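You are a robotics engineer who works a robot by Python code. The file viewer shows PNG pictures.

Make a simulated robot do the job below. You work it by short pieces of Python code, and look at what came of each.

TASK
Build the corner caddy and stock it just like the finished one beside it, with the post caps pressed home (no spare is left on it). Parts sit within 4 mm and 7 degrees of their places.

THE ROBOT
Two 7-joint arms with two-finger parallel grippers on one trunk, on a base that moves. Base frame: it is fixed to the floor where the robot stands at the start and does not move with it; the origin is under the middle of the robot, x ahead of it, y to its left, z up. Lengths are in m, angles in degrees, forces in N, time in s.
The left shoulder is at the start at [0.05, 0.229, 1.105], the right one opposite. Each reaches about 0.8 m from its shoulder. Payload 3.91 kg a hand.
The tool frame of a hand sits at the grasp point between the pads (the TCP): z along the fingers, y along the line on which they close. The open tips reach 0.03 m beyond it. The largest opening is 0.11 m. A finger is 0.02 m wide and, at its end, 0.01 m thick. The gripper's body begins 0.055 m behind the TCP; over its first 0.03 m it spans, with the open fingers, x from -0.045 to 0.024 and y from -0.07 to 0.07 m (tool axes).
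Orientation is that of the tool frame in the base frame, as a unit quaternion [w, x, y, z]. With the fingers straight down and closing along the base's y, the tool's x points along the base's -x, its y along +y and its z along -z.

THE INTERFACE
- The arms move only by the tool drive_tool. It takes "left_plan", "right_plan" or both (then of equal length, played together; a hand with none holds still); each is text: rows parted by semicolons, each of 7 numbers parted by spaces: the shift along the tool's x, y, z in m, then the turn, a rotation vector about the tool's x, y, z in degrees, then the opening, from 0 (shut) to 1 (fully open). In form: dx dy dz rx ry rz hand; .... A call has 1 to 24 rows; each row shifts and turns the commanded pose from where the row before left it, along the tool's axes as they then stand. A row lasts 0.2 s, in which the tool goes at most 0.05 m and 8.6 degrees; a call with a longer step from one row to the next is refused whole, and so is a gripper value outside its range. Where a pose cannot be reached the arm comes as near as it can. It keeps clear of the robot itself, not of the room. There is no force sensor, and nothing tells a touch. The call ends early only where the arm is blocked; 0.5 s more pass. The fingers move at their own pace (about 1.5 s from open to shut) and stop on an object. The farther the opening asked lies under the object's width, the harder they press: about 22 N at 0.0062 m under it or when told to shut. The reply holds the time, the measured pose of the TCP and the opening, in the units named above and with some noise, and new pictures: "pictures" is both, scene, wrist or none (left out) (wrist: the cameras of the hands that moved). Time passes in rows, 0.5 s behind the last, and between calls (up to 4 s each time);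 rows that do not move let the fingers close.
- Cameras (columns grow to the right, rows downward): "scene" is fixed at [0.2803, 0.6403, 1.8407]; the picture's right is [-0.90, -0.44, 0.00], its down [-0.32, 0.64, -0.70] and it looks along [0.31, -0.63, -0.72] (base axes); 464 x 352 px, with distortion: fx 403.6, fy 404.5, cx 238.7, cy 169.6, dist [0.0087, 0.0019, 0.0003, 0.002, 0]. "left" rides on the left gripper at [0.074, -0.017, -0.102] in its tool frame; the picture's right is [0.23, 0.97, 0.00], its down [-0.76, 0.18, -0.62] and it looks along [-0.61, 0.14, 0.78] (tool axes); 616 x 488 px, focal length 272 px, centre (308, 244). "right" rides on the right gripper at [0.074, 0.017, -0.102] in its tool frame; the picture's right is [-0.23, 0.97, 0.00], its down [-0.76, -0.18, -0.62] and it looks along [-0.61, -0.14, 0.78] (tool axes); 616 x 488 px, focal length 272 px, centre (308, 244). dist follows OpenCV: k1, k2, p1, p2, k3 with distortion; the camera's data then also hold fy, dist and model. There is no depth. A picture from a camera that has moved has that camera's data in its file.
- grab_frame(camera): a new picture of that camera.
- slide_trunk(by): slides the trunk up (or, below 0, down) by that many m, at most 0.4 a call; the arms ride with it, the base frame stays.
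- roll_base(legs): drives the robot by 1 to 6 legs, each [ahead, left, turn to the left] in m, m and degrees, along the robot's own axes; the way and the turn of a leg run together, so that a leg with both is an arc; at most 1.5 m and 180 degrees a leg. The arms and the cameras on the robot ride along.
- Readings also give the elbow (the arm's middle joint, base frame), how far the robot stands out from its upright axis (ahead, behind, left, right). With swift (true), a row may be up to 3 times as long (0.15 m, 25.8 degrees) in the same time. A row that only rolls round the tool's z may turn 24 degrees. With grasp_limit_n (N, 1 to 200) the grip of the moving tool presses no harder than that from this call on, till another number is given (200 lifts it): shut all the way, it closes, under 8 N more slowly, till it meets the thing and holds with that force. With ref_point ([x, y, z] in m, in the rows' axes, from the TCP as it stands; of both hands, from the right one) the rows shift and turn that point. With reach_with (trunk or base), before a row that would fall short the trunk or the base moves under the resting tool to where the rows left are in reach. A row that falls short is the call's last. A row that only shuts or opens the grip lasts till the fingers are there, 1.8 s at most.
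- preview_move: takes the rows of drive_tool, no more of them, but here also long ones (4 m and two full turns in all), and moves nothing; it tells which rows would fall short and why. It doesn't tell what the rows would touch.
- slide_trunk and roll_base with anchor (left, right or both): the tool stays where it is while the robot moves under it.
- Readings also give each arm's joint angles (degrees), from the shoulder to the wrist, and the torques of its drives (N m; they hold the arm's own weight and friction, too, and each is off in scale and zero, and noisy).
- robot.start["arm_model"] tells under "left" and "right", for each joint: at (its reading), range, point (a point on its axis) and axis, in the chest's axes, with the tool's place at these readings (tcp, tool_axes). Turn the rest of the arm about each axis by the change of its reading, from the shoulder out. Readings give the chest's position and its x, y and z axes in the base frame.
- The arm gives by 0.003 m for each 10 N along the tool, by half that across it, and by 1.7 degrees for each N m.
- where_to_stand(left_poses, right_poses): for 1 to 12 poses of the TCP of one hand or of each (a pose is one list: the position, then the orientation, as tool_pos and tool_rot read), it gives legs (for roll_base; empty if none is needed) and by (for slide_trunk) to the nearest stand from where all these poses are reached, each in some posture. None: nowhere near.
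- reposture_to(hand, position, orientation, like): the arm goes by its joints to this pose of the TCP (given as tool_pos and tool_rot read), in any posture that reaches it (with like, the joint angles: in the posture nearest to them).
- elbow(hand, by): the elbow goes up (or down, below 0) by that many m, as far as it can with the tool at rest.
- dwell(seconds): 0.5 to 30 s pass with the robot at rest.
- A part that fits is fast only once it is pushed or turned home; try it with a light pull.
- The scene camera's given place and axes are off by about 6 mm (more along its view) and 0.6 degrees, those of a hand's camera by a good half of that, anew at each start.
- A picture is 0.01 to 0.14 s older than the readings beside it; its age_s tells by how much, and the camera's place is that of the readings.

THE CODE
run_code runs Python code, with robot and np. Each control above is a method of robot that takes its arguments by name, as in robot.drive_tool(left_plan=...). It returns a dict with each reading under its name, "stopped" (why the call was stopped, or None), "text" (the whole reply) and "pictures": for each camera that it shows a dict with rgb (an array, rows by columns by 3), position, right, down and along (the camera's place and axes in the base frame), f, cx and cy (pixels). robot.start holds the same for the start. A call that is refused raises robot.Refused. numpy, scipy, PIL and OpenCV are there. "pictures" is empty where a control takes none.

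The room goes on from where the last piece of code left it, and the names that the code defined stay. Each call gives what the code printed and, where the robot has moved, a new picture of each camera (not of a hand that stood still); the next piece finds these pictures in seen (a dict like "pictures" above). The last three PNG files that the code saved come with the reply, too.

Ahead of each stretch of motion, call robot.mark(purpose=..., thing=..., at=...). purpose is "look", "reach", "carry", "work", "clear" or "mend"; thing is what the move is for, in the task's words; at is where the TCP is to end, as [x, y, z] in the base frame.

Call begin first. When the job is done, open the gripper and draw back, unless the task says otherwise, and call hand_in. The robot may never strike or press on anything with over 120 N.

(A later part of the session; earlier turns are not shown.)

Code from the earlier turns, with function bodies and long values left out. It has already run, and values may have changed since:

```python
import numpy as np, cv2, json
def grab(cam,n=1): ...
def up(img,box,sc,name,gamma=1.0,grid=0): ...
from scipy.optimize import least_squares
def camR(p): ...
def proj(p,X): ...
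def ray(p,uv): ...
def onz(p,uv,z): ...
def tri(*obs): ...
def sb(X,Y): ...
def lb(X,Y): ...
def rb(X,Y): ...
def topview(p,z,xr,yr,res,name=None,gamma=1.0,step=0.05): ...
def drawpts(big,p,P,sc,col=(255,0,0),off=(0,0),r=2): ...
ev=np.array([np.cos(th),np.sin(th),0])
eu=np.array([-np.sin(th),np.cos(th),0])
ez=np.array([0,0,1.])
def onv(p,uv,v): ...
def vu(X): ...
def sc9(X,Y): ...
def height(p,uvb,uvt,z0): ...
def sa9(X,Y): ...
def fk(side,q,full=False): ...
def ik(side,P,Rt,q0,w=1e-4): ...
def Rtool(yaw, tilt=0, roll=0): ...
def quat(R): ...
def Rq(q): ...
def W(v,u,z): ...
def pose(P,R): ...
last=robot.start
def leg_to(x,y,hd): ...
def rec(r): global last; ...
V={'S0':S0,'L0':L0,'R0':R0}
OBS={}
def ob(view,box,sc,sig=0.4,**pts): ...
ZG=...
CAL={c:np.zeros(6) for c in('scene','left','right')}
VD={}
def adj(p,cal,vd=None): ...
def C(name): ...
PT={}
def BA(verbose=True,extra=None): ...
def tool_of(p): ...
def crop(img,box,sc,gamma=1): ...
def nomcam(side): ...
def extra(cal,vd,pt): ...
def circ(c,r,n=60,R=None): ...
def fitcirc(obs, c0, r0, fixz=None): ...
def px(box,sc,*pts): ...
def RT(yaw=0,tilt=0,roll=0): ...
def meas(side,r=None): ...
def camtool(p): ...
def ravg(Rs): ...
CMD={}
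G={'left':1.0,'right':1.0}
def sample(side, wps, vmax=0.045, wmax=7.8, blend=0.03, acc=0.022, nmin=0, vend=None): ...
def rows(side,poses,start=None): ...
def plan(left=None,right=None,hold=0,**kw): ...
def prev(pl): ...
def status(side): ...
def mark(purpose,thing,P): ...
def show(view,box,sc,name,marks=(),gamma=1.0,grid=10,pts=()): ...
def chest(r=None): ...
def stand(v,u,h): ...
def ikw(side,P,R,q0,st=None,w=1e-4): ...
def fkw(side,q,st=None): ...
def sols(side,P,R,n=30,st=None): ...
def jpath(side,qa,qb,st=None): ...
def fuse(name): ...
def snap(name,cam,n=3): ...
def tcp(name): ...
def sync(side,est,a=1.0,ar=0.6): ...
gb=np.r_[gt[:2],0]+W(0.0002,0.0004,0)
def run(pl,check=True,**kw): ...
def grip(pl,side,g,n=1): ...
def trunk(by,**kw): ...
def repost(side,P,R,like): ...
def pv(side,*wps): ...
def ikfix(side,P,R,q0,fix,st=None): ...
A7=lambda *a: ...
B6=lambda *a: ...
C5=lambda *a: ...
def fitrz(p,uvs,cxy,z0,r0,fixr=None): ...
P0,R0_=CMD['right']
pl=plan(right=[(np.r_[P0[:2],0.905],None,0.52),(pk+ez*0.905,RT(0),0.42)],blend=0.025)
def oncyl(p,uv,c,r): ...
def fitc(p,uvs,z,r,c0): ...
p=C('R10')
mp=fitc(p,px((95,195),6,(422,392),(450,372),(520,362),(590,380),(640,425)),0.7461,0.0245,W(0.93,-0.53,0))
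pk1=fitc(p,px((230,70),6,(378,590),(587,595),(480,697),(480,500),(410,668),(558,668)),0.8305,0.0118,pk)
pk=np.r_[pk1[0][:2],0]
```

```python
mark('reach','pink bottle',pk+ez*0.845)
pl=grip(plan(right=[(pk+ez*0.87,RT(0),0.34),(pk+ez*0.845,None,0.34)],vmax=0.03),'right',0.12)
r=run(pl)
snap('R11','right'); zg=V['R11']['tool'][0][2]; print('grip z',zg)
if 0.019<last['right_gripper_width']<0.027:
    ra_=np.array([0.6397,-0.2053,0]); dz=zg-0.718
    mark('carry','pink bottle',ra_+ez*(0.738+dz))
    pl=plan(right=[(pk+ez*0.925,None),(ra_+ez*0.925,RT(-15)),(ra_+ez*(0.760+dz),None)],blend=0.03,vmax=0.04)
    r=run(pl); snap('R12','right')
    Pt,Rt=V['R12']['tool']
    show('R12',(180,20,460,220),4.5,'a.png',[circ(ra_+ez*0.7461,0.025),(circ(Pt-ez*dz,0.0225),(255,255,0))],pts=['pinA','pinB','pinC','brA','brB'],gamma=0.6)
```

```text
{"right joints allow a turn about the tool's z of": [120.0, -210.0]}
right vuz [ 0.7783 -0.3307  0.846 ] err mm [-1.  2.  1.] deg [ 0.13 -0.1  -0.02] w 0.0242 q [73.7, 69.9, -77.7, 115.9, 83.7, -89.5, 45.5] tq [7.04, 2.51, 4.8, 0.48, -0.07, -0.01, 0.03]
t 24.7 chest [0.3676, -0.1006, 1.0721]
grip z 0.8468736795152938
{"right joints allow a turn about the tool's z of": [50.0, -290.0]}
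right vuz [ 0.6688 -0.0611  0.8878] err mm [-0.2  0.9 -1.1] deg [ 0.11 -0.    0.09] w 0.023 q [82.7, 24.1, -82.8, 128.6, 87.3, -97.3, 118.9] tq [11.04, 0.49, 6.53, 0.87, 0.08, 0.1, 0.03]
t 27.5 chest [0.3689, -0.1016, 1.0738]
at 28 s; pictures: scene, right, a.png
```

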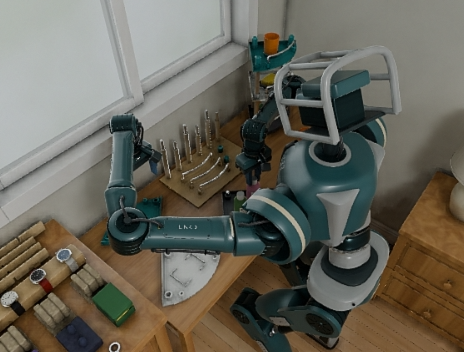

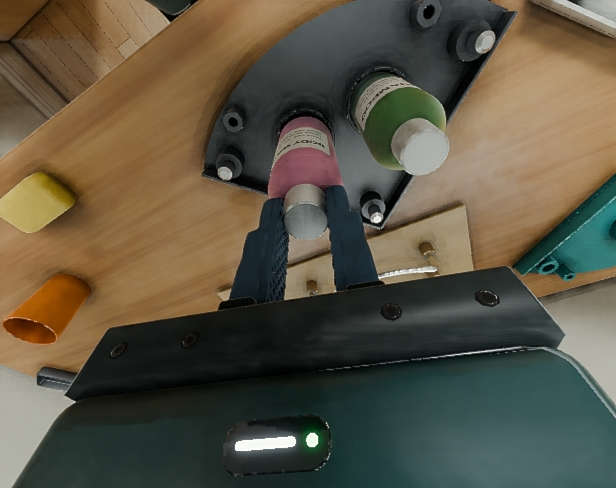

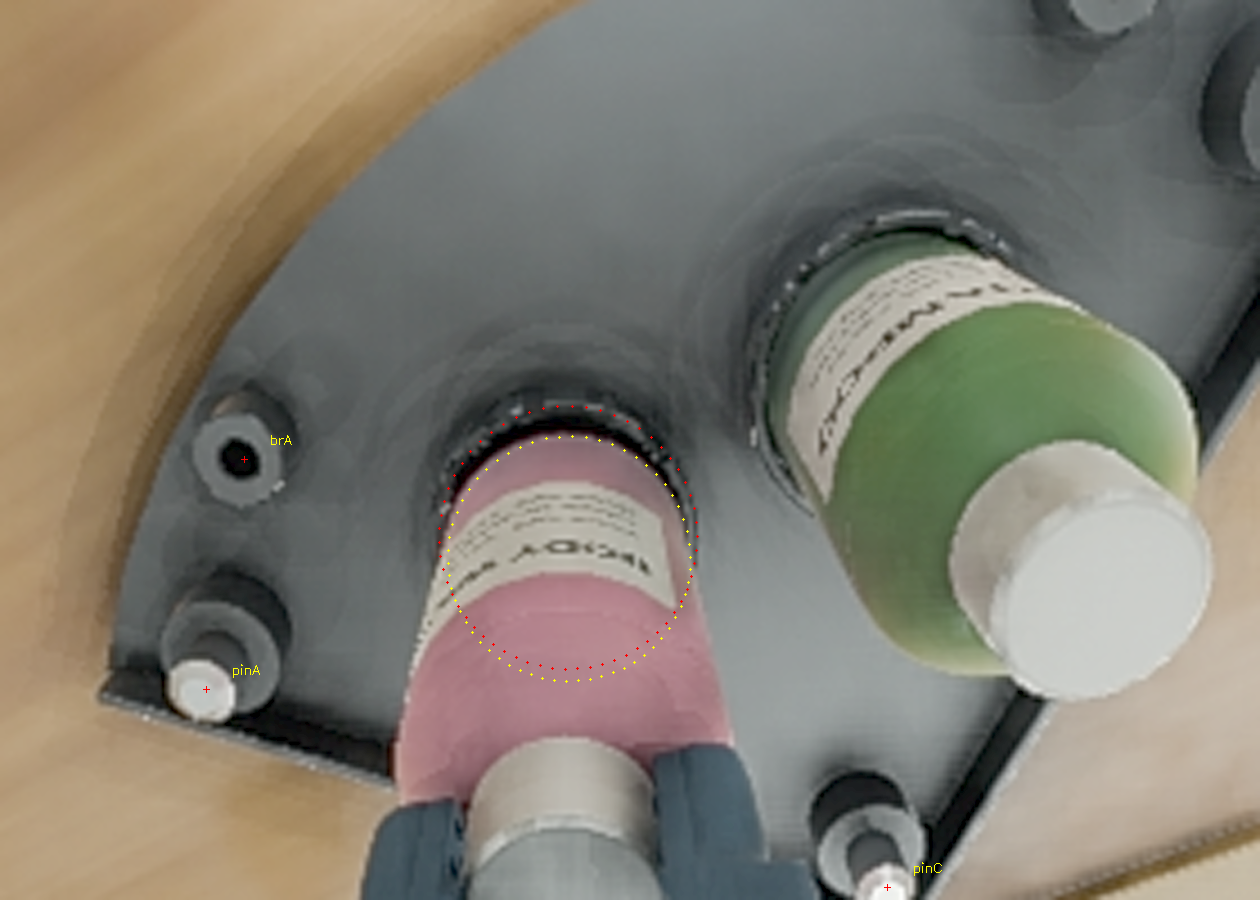

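```python
ob('R12',(180,20),4.5,0.35,brA=(239,459),pinA=(202,691))
up(V['R12']['rgb'],(350,0,520,240),4,'b.png',0.6,10)
def blob(view,name,kind,rad,z=None,show_=False):
    # centroid of a dark hole or a bright top near the predicted place
    p=C(view); X=PT[name] if isinstance(name,str) else name; uv=proj(p,X)[0]
    g=V[view]['rgb'].astype(np.float32).mean(2); ring=proj(p,circ(X,rad,24))
    for it in range(3):
        poly=ring-ring.mean(0)+uv
        m=np.zeros(g.shape,np.uint8); cv2.fillPoly(m,[np.round((poly-.5)*16).astype(np.int32)],1,shift=4)
        ys,xs=np.nonzero(m); val=g[ys,xs]*(1 if kind=='bright' else -1)
        lo,hi=np.percentile(val,25),np.percentile(val,88); w=np.clip((val-lo)/(hi-lo)*2.5-0.6,0,1)
        uv=np.array([(w*(xs+.5)).sum(),(w*(ys+.5)).sum()])/w.sum()
    return uv
for n,k,rad in(('brA','dark',0.0062),('brB','dark',0.0062),('pinA','bright',0.009),('pinB','bright',0.009),('pinC','bright',0.009)):
    uv=blob('R12',n,k,rad); print(n,uv,proj(C('R12'),PT[n])[0]); OBS[('R12',n)]=(uv,0.35 if k=='dark' else 0.6)
BA(False,extra=extra); print(VD['R12'][:3]*1000)
p=C('R12'); Pt,Rt=tcp('R12'); zb=Pt[2]-dz
rr=fitc(p,px((180,20),4.5,(444,500),(470,445),(520,413),(570,405),(630,422),(675,465)),0.7461,0.0251,ra_)
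bb=fitc(p,px((180,20),4.5,(455,495),(490,452),(560,430),(630,448),(675,500)),zb,0.0225,ra_)
print(rr,bb,Pt)
```

```text
brA [233.1712 122.1869] [234.2322 122.137 ]
brB [429.0175  12.1224] [430.0428  11.9086]
pinA [225.0409 173.6717] [225.7997 173.2216]
pinB [485.8749  42.1561] [486.5305  41.8879]
pinC [376.7352 217.4318] [377.2066 217.3238]
[ 0.2198  0.3567 -0.1582]
(array([ 0.6395, -0.2049,  0.7461]), np.float64(0.21689828591250643)) (array([ 0.638 , -0.2043,  0.7588]), np.float64(0.1527882225532035)) [ 0.6397 -0.2045  0.8877]
at 28 s; pictures: b.png
```

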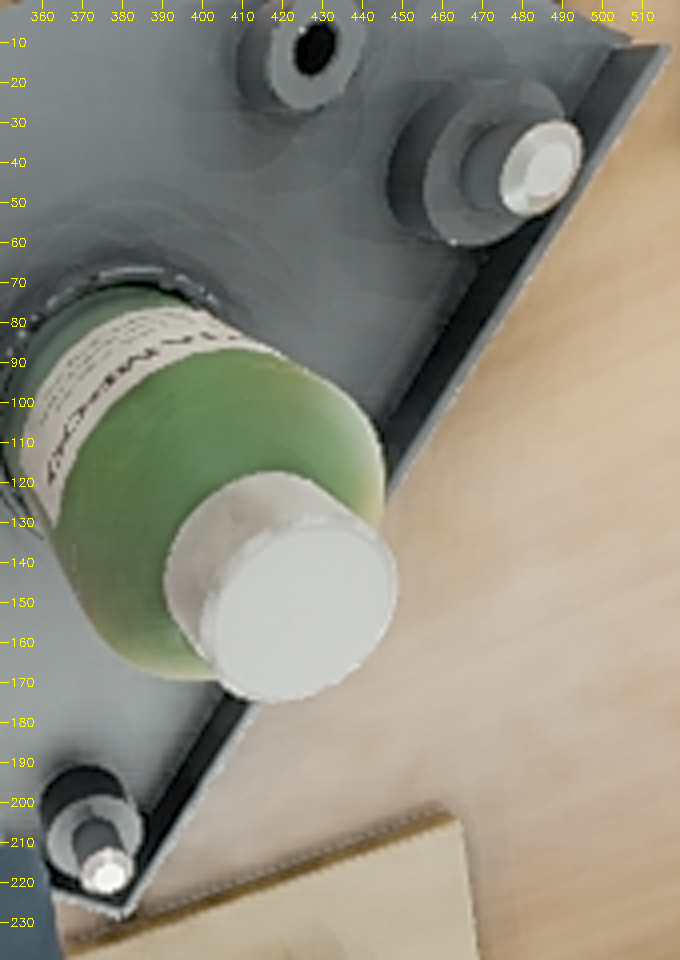

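```python
sync('right',tcp('R12'),1.0,0.8)
P0,R0_=CMD['right']
tg=np.r_[P0[:2]+np.array([0.0011,-0.0006]),0.865]
r=run(plan(right=[(np.r_[tg[:2],0.881],None),(tg,None)],vmax=0.01,acc=0.008))
snap('R13','right'); print(vu(V['R13']['tool'][0]-CMD['right'][0])*1000)
show('R13',(180,20,460,220),4.5,'a.png',[circ(ra_+ez*0.7461,0.025)],pts=['pinA','pinB','pinC','brA','brB'],gamma=0.6)
up(V['R10']['rgb'],(410,110,616,290),6,'b.png',1,10)
up(V['L6']['rgb'],(0,0,180,260),5,'c.png',1,10)
```

```text
{"right joints allow a turn about the tool's z of": [50.0, -290.0]}
right vuz [ 0.6699 -0.0612  0.8675] err mm [-0.   0.3  2.5] deg [ 0.07  0.   -0.04] w 0.023 q [80.6, 24.4, -85.2, 128.4, 83.8, -96.0, 118.2] tq [8.52, 0.47, 3.99, 0.61, -0.16, 0.25, 0.03]
t 28.6 chest [0.3685, -0.1014, 1.074]
[-0.0284 -0.323   3.411 ]
at 29 s; pictures: scene, right, a.png, b.png, c.png
```

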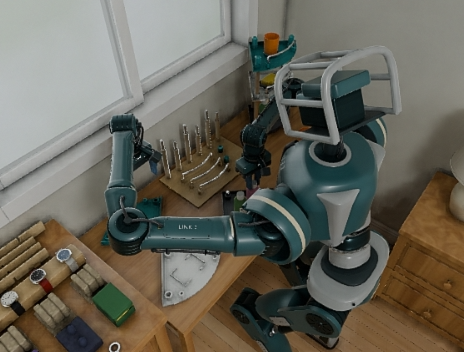

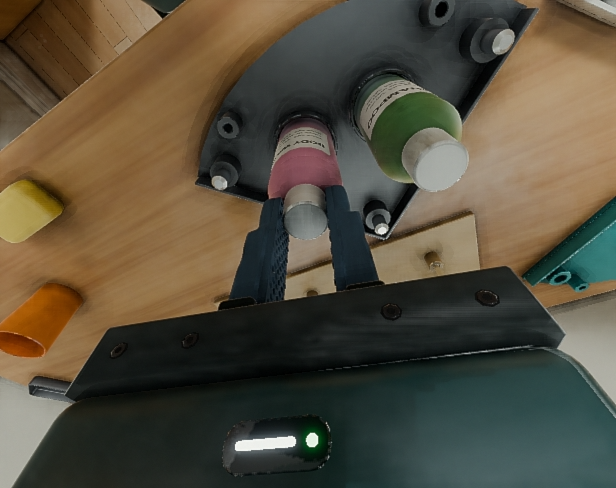

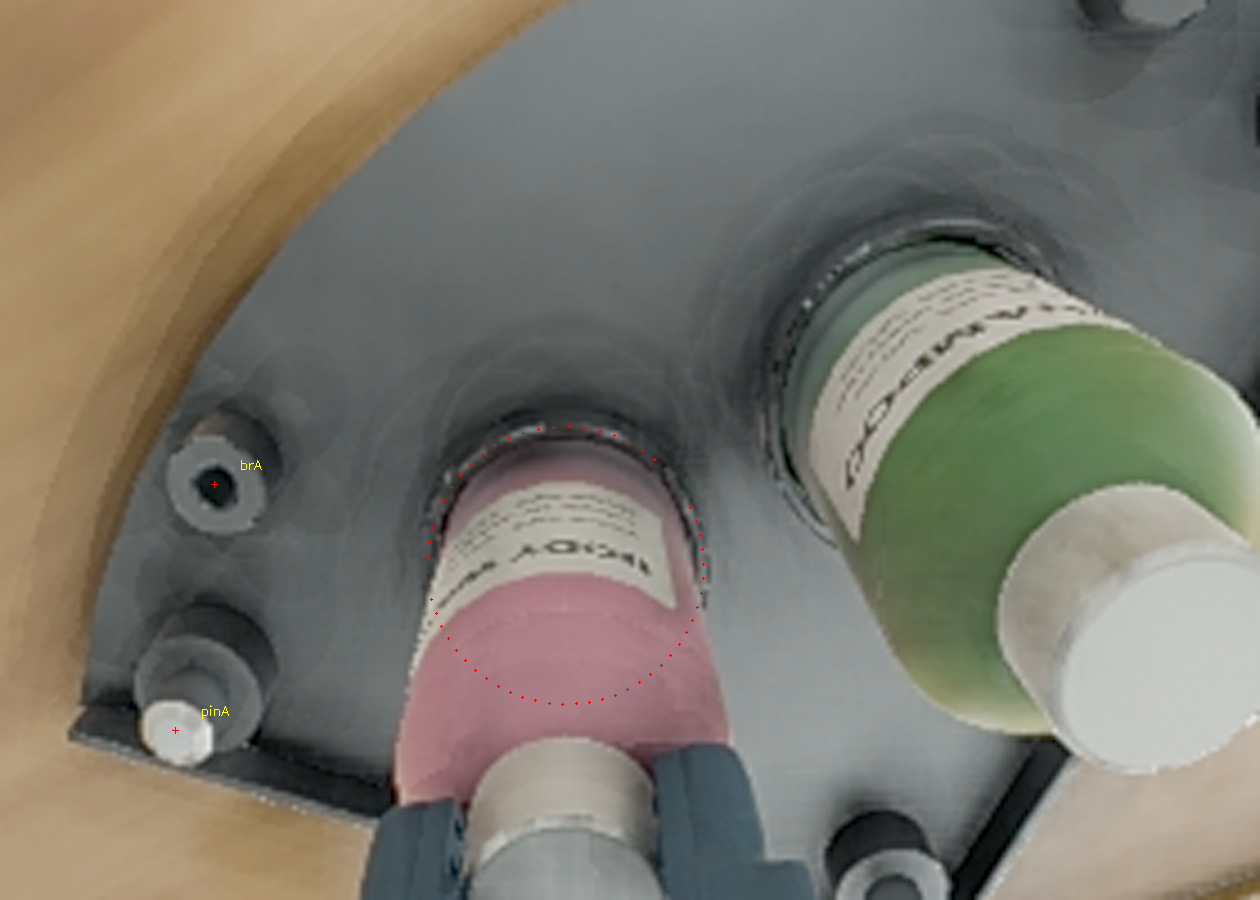

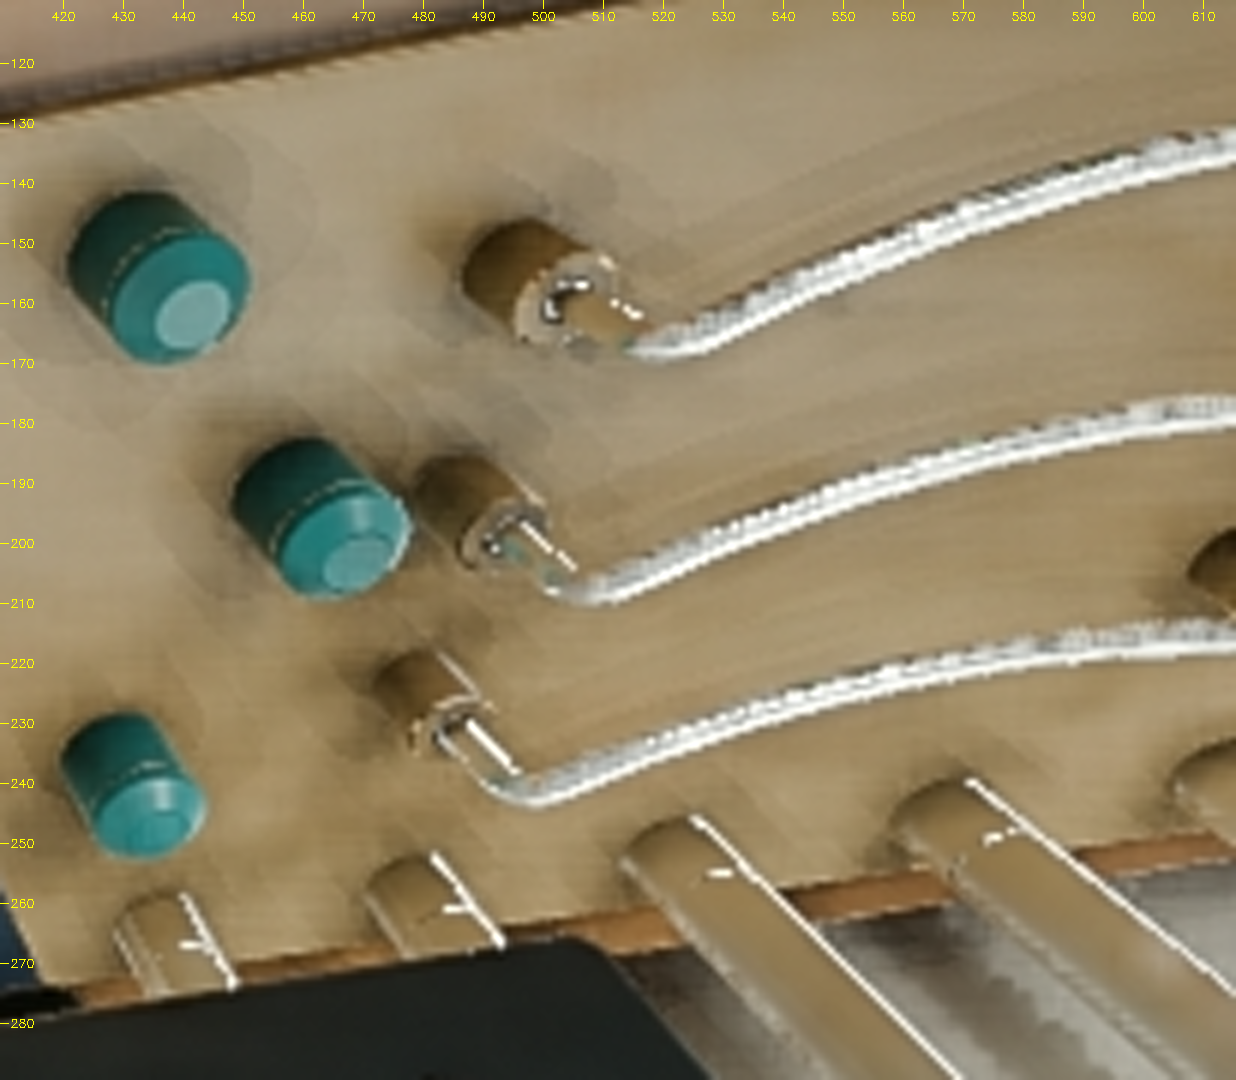

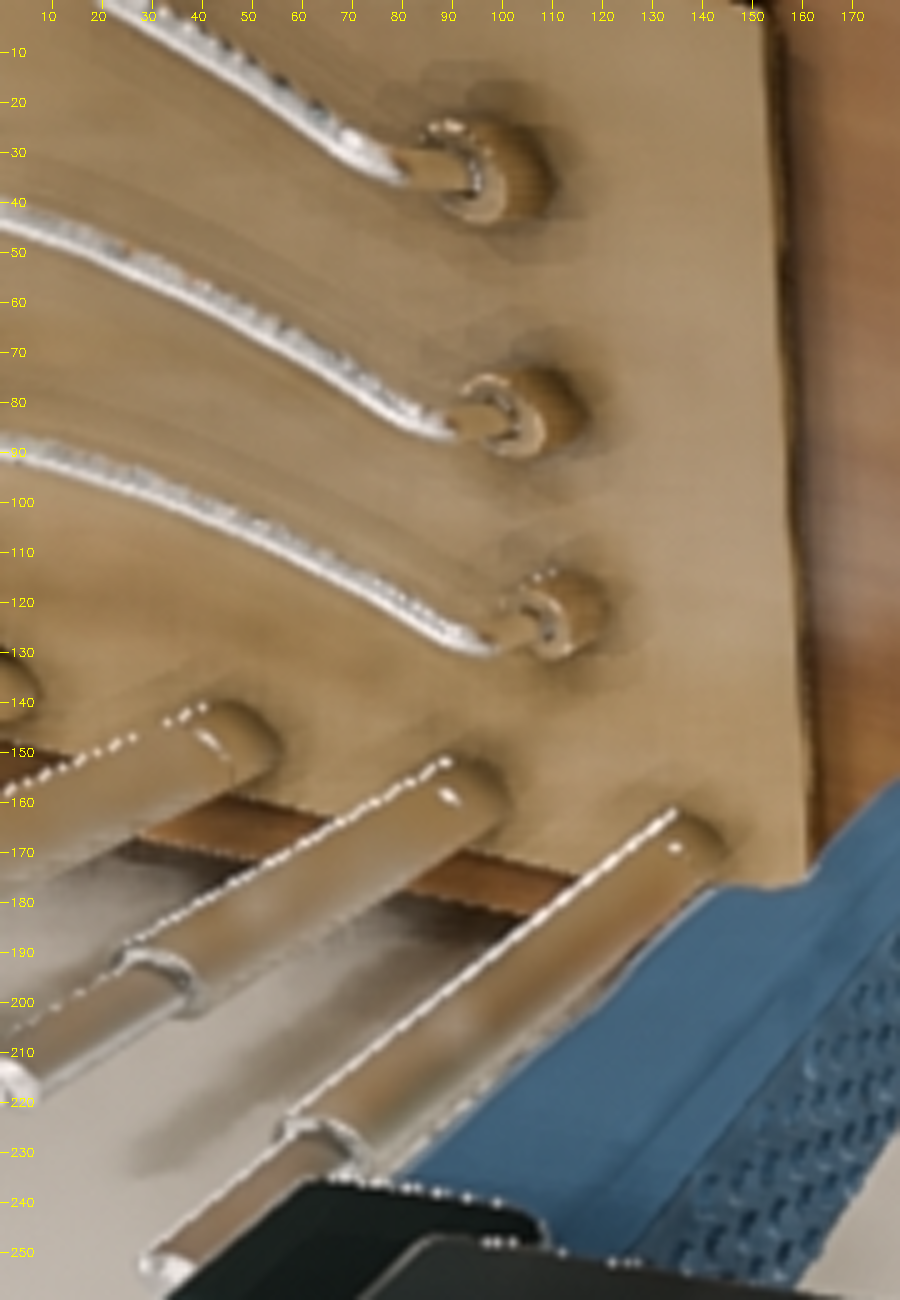

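```python
ob('R10',(410,110),6,0.7,r1R=(566,300),r2R=(503,537),r3R=(452,728),cap1=(192,315),cap2=(353,563),cap3=(157,830))
ob('R10',(230,70),6,0.6,bdR=(816,413))
ob('R2',(410,0),4,0.7,r1R=(82,950),r1L=(652,872),r2L=(592,995),r3L=(541,1094))
ob('L6',(0,0),5,0.7,r1L=(463,172),r2L=(503,414),r3L=(535,620))
up(V['R5']['rgb'],(385,140,600,290),6,'a.png',1,10)
up(V['R7']['rgb'],(375,160,616,360),5,'b.png',1,10)
up(V['L6']['rgb'],(185,0,405,220),5,'c.png',0.8,10)
```

```text
at 29 s; pictures: a.png, b.png, c.png
```

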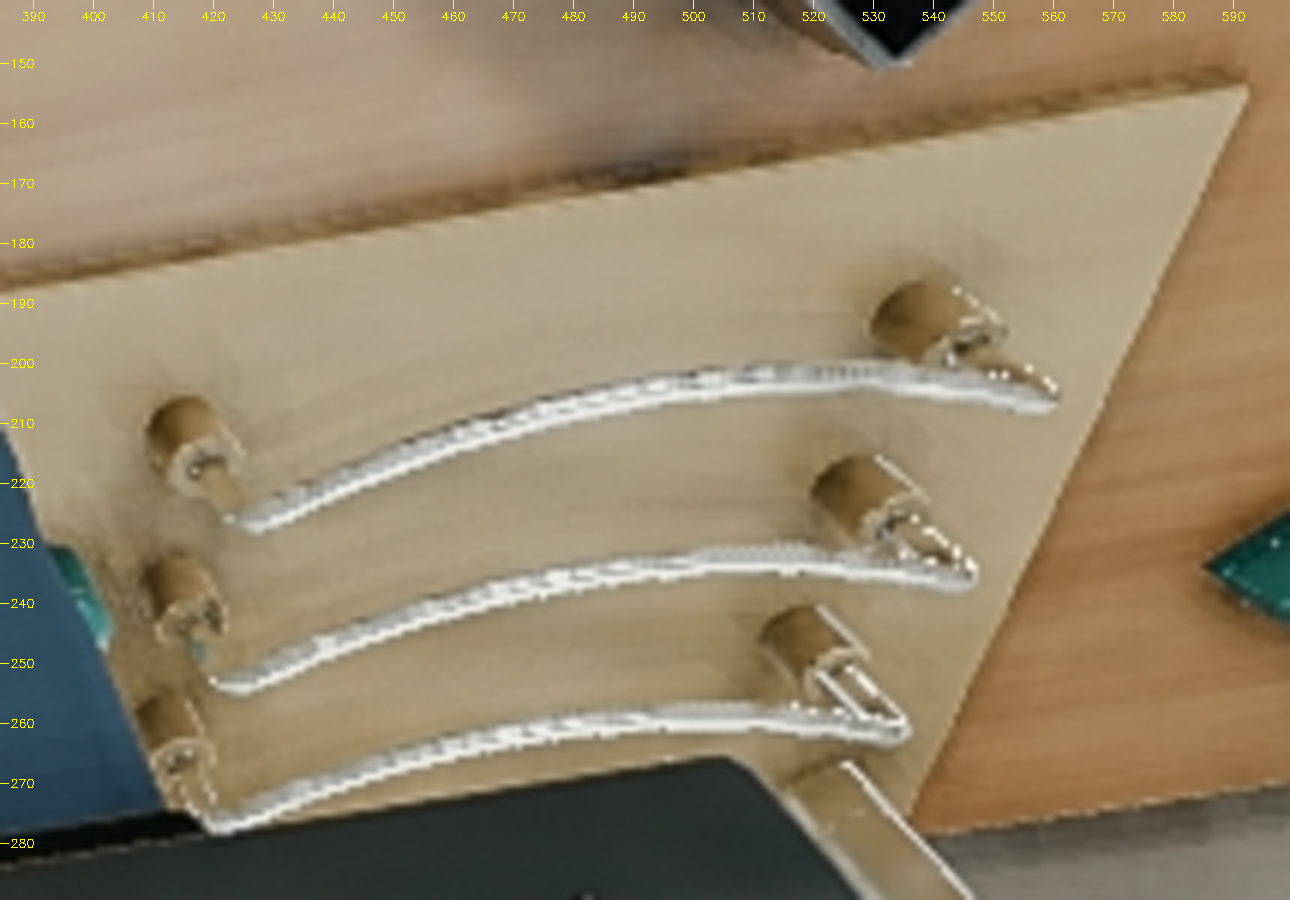

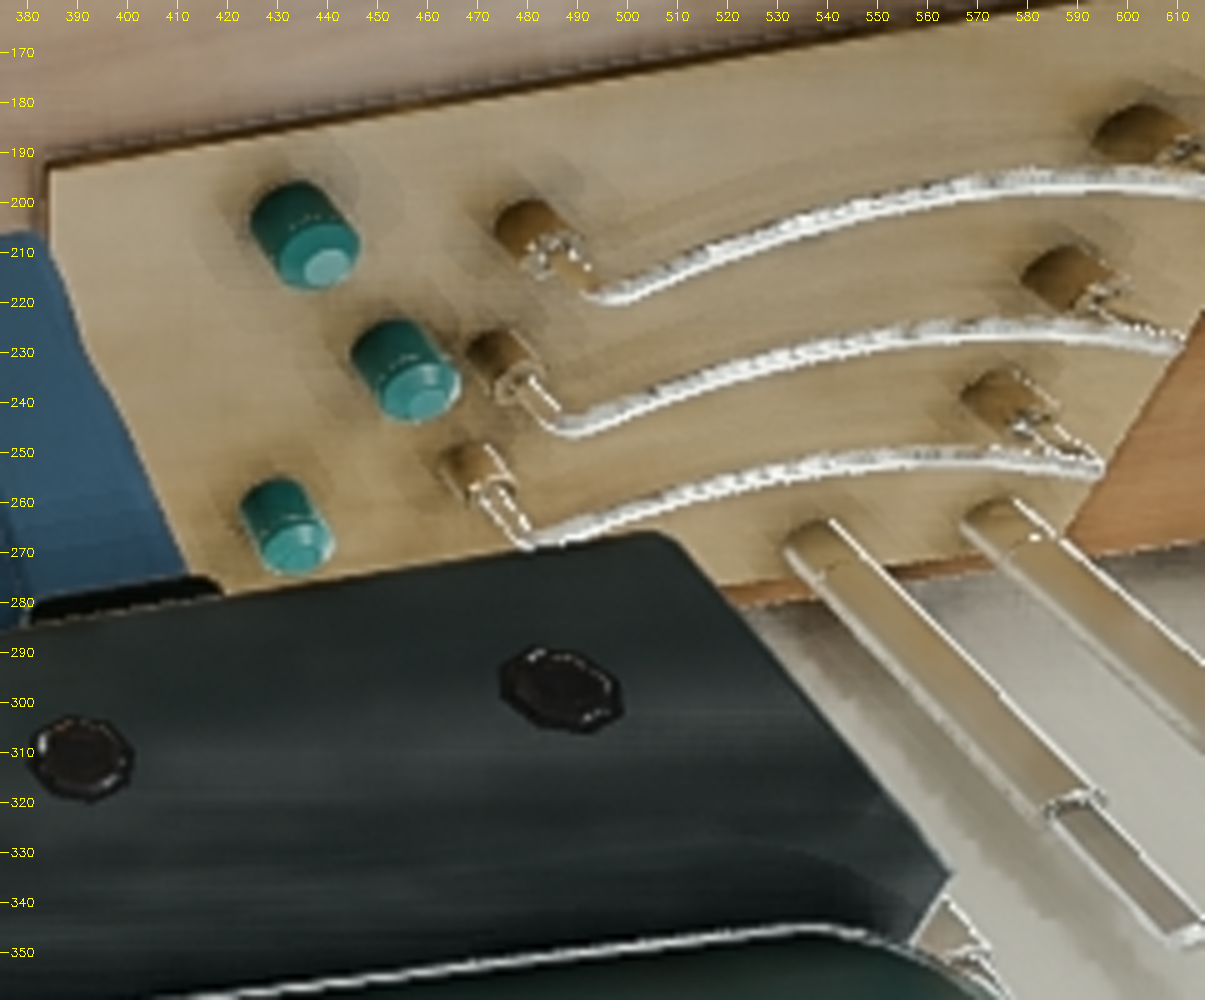

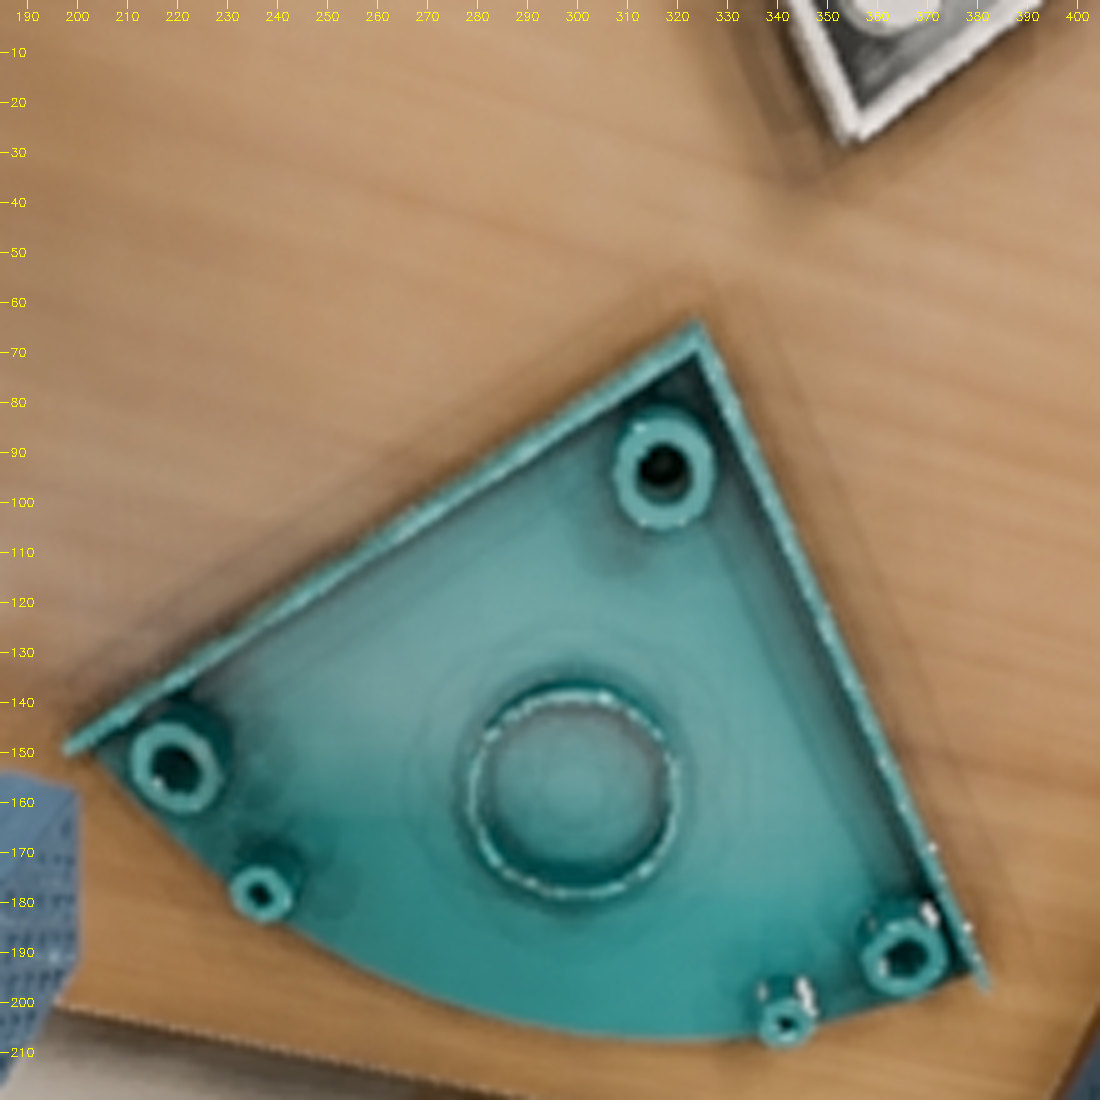

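```python
ob('R5',(385,140),6,0.7,r1R=(207,464),r1L=(966,343),r2R=(193,615),r2L=(897,521),r3R=(182,757),r3L=(838,667),bdL=(1248,87))
ob('R7',(375,160),5,0.7,r1R=(556,256),r1L=(1188,151),r2R=(519,383),r2L=(1099,296),r3R=(492,492),r3L=(1029,422),cap1=(327,267),cap2=(426,401),cap3=(302,556),bdR=(49,170))
ob('L6',(185,0),5,0.4,tC=(664,474),tB=(178,769),tA=(903,958),trB=(261,894),trA=(787,1024))
ob('L2',(0,0),3.5,0.6,tC=(973,740),tB=(742,852),tA=(1118,927),trB=(786,902))
ob('S0',(90,95),5,0.6,tC=(312,689),tB=(332,524),tA=(89,707),trB=(273,524),trA=(95,660))
ZG+= [['r1R','r1L','r2R','r2L','r3R','r3L'],['cap1','cap2','cap3'],['tA','tB','tC','wA'],['trA','trB','wrA']]
for k in list(OBS):
    if k[1]=='cap1' and k[0] in('L0','L1','R1','S0'): del OBS[k]
BA(False,extra=extra)
for n in PT:
    if n[:2]!='wc': print(n,vu(PT[n]),{v:round(float(np.linalg.norm(proj(C(v),PT[n])[0]-OBS[v,n][0])),1) for v,m in OBS if m==n})
print(CAL)
for i in '123': print(np.linalg.norm(PT['r'+i+'R']-PT['r'+i+'L']))
print(np.linalg.norm(PT['brA']-PT['brB']))
def railpts(A,B,z,sag,n=40):
    m=(A+B)/2; e=(B-A)[:2]; L=np.linalg.norm(e); e=np.r_[e/L,0]; nrm=np.array([-e[1],e[0],0])  # A right, B left: nrm points to the robot
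    Rr=(L*L/4+sag*sag)/(2*sag); a=np.arcsin(L/2/Rr); t=np.linspace(-a,a,n)
    P=m+np.outer(Rr*np.sin(t),e)+np.outer(Rr*np.cos(t)-Rr+sag,nrm); P[:,2]=z; return P
RO=[('R5',px((385,140),6,(300,506),(450,438),(600,396),(750,378),(900,380),(1000,398))),('R7',px((375,160),5,(700,264),(850,212),(1000,186),(1150,181))),('R10',px((410,110),6,(760,318),(900,248),(1050,192),(1200,150))),('R2',px((410,0),4,(200,974),(350,920),(500,900),(650,900))),('L6',px((0,0),5,(150,10),(250,77),(340,141))),('L2',px((0,0),3.5,(100,562),(200,576),(300,611),(380,652)))]
def f(x):
    P=railpts(PT['r1R'],PT['r1L'],x[0],x[1],1200); return np.array([np.linalg.norm(proj(C(v),P)-uv,axis=1).min() for v,uvs in RO for uv in uvs])
from scipy.optimize import minimize
o=minimize(lambda x:(f(x/1000)**2).sum(),[765,19],method='Nelder-Mead'); print(o.x,f(o.x/1000).round(1))
RZ,SAG=o.x/1000
```

```text
pinA [ 0.6539 -0.1318  0.769 ] {'L1': 0.2, 'R1': 0.3, 'L0': 0.2, 'R0': 0.5, 'R2': 0.1, 'R8': 0.0, 'R12': 0.3}
pinB [0.661  0.0747 0.769 ] {'L1': 0.4, 'L0': 0.4, 'S0': 0.5, 'L2': 0.2, 'R8': 0.1, 'R12': 0.1}
pinC [ 0.7573 -0.0321  0.769 ] {'L1': 0.1, 'R1': 0.1, 'S0': 0.5, 'L2': 0.4, 'R2': 0.1, 'R12': 0.1}
brA [ 0.6258 -0.1054  0.7539] {'L1': 0.3, 'R1': 0.3, 'L0': 0.1, 'R0': 0.5, 'R8': 0.0, 'R12': 0.2}
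brB [0.6309 0.0502 0.7538] {'L1': 0.3, 'L0': 0.2, 'R0': 0.5, 'S0': 0.3, 'R8': 0.1, 'R12': 0.1}
dcC [ 0.7868 -0.0322  0.7503] {'L1': 0.2, 'R1': 0.1}
dcA [ 0.6499 -0.1602  0.7503] {'L1': 0.1, 'R1': 0.0, 'L0': 0.2}
dcB [0.6586 0.1035 0.7503] {'L1': 0.4, 'L0': 0.7}
wA [0.6647 0.1591 0.7372] {'L1': 0.1, 'L0': 0.6, 'R0': 0.3, 'S0': 0.3, 'L2': 0.3, 'R8': 0.0}
wB [0.659  0.3651 0.7372] {'L1': 0.0, 'L0': 0.2, 'S0': 0.0}
wC [0.7621 0.2649 0.7372] {'L1': 0.1, 'L0': 0.5, 'R0': 0.3, 'S0': 0.3, 'L2': 0.3}
wrA [0.635  0.184  0.7379] {'L1': 0.0, 'L0': 0.2, 'R0': 0.3, 'S0': 0.3, 'L2': 0.3, 'R8': 0.0}
wrB [0.6309 0.3391 0.7379] {'L1': 0.1, 'L0': 0.0, 'S0': 0.2, 'L2': 0.0}
bdR [ 0.8057 -0.2796  0.7233] {'L1': 0.4, 'R1': 0.4, 'L0': 1.1, 'S0': 0.3, 'R2': 0.4, 'R10': 0.2, 'R7': 0.3}
bdL [0.8209 0.0588 0.7233] {'L1': 0.8, 'R1': 0.5, 'L0': 1.1, 'S0': 0.2, 'R5': 0.7}
cap1 [ 0.8348 -0.2145  0.7526] {'R10': 0.1, 'R7': 0.1}
gtop [ 0.7036 -0.2651  0.8325] {'L1': 0.3, 'R1': 1.3, 'S0': 0.2, 'R2': 0.3}
cuptop [ 0.6985 -0.4577  0.7942] {'R1': 0.3, 'S0': 0.6}
r1R [ 0.8521 -0.1496  0.742 ] {'R10': 0.1, 'R2': 0.8, 'R5': 0.2, 'R7': 0.8}
r2R [ 0.8972 -0.1517  0.742 ] {'R10': 0.4, 'R5': 0.9, 'R7': 0.4}
r3R [ 0.9419 -0.1535  0.742 ] {'R10': 0.0, 'R5': 0.2, 'R7': 0.1}
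cap2 [ 0.8891 -0.1834  0.7526] {'R10': 0.1, 'R7': 0.2}
cap3 [ 0.9455 -0.2142  0.7526] {'R10': 0.1, 'R7': 0.2}
r1L [0.8583 0.0054 0.742 ] {'R2': 1.2, 'L6': 0.3, 'R5': 0.3, 'R7': 1.5}
r2L [0.9035 0.003  0.742 ] {'R2': 0.8, 'L6': 0.4, 'R5': 0.6, 'R7': 0.6}
r3L [0.9482 0.0011 0.742 ] {'R2': 0.2, 'L6': 0.1, 'R5': 0.6, 'R7': 0.5}
tC [0.8594 0.2425 0.7372] {'L6': 0.1, 'L2': 0.4, 'S0': 0.3}
tB [0.9558 0.1353 0.7372] {'L6': 0.1, 'L2': 0.1, 'S0': 0.8}
tA [0.9639 0.3415 0.7372] {'L6': 0.1, 'L2': 0.3, 'S0': 0.5}
trB [0.9862 0.1594 0.7379] {'L6': 0.0, 'L2': 0.3, 'S0': 0.2}
trA [0.9922 0.3153 0.7379] {'L6': 0.0, 'S0': 0.2}
{'scene': array([ 0.0008, -0.0018, -0.0002, -0.0052, -0.0039, -0.0112]), 'left': array([ 0.0001,  0.0024,  0.0042, -0.0004, -0.004 ,  0.0002]), 'right': array([ 0.0001, -0.003 , -0.    ,  0.0027, -0.0051, -0.0002])}
0.15505895998709976
0.15490120523960124
0.15472308889084996
0.1556107654808044
[768.7544  20.8067] [0.1 0.5 0.4 0.4 0.7 0.9 0.  0.1 0.6 0.3 0.5 0.1 0.  0.2 0.2 1.1 0.1 1.1 0.4 0.1 0.5 0.7 0.1 0.2 0.5]
at 29 s; pictures: none, as the robot has not moved
```

```python
def railpose(A,B,zr,tipgap=0.006):
    P=railpts(A,B,zr,SAG,3)[1]; d=B-A; yaw=np.degrees(np.arctan2(d@eu,d@ev)); return P+ez*(0.03-tipgap),RT(yaw)
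Pg,Rg=railpose(PT['r1R'],PT['r1L'],RZ); Pp,Rp=railpose(PT['brA'],PT['brB'],0.7806)
print(vu(Pg),vu(Pp))
P0,R0_=CMD['right']
print(pv('right',(P0+ez*0.06,R0_),(Pg+ez*0.1,Rg),(Pg,Rg),(Pg+ez*0.15,Rg),(Pp+ez*0.15,Rp),(Pp,Rp)))
for h in (1.074,):
    q,e,a=ikw('right',Pp,Rp,last['right_joint angles']); print(q.round(0),e,a)
```

```text
[ 0.8345 -0.0713  0.7928] [ 0.6076 -0.0269  0.8046]
every row is in reach
[  82.   13. -102.  130.   75.  -85.   31.] 1.8551249301559062e-06 0.003568760457778624
at 29 s; pictures: scene
```

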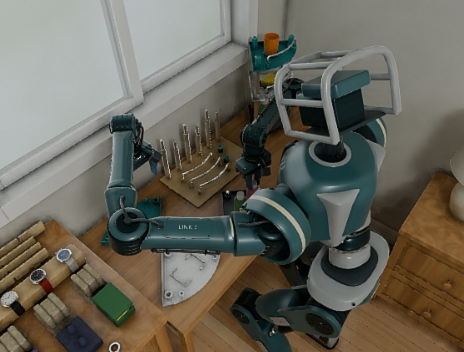

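```python
P0,R0_=CMD['right']
G['right']=0.31
pl=plan(right=[(P0+ez*0.045,None,0.31),(W(0.78,-0.068,0.905),RT(55),0.28),(Pg+ez*0.03,Rg,0.26)],blend=0.03)
pl['right']=[(P0,R0_,0.31)]+pl['right']
mark('reach','rail',Pg)
r=run(pl)
snap('R14','right')
show('R14',(130,0,470,300),3.5,'a.png',[railpts(PT['r1R'],PT['r1L'],RZ,SAG)],pts=['r1R','r1L','r2R','r2L','r3R','r3L','pinA','pinC','pinB'])
```

```text
{"right joints allow a turn about the tool's z of": [190.0, -150.0]}
right vuz [ 0.834  -0.0718  0.8208] err mm [-0.4 -0.5 -2. ] deg [-0.1   0.24  0.25] w 0.0288 q [78.3, 22.9, -87.0, 94.2, 79.3, -89.3, -16.7] tq [14.15, 0.46, 7.04, 1.63, 0.06, 0.03, 0.09]
t 32.9 chest [0.3685, -0.1012, 1.0782]
at 33 s; pictures: scene, right, a.png
```

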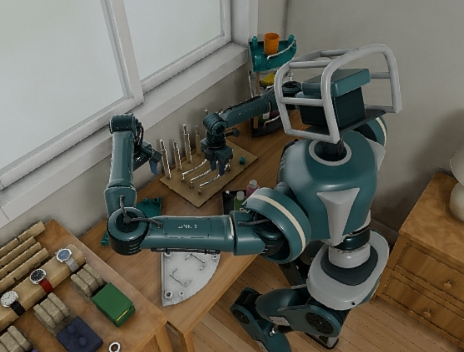

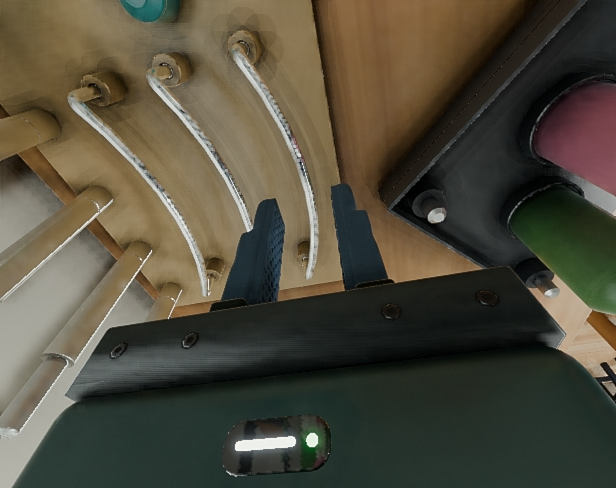

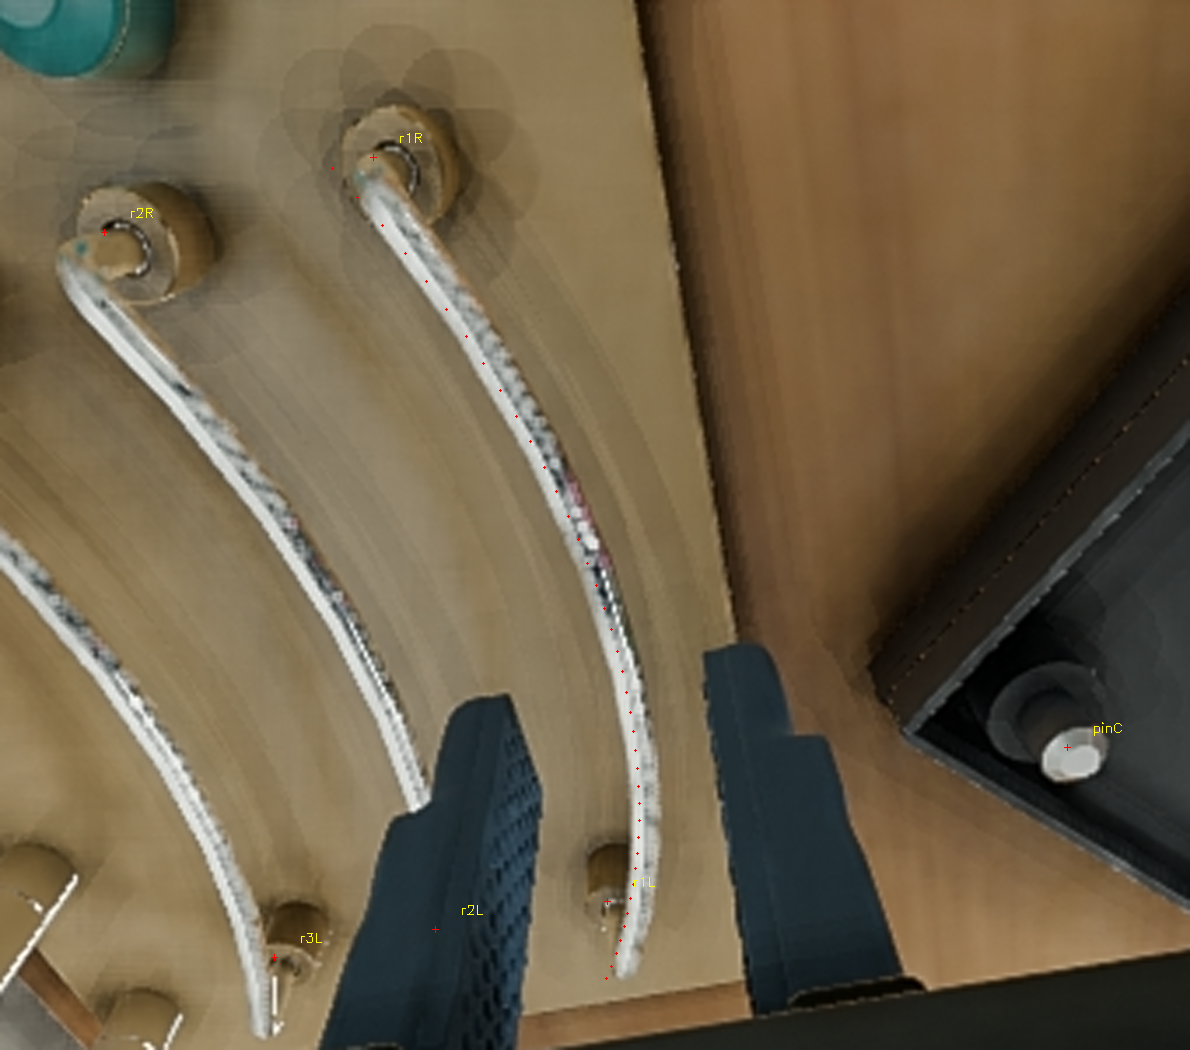

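```python
up(V['R14']['rgb'],(55,15,285,135),5.5,'a.png',1,10)
up(V['R14']['rgb'],(190,200,340,305),8,'b.png',0.8,10)
for n in('pinC','pinB'): print(n,blob('R14',n,'bright',0.009),proj(C('R14'),PT[n]))
print(V['R14']['tool'][0]-CMD['right'][0], camtool({**V['R14'],**V['R14']['raw']})[0]-CMD['right'][0])
```

```text
pinC [436.7096 215.7385] [[434.9866 213.4431]]
pinB [556.3342 293.4639] [[550.7356 291.8845]]
[-0.     -0.0007 -0.001 ] [ 0.0005 -0.001  -0.0001]
at 33 s; pictures: a.png, b.png
```

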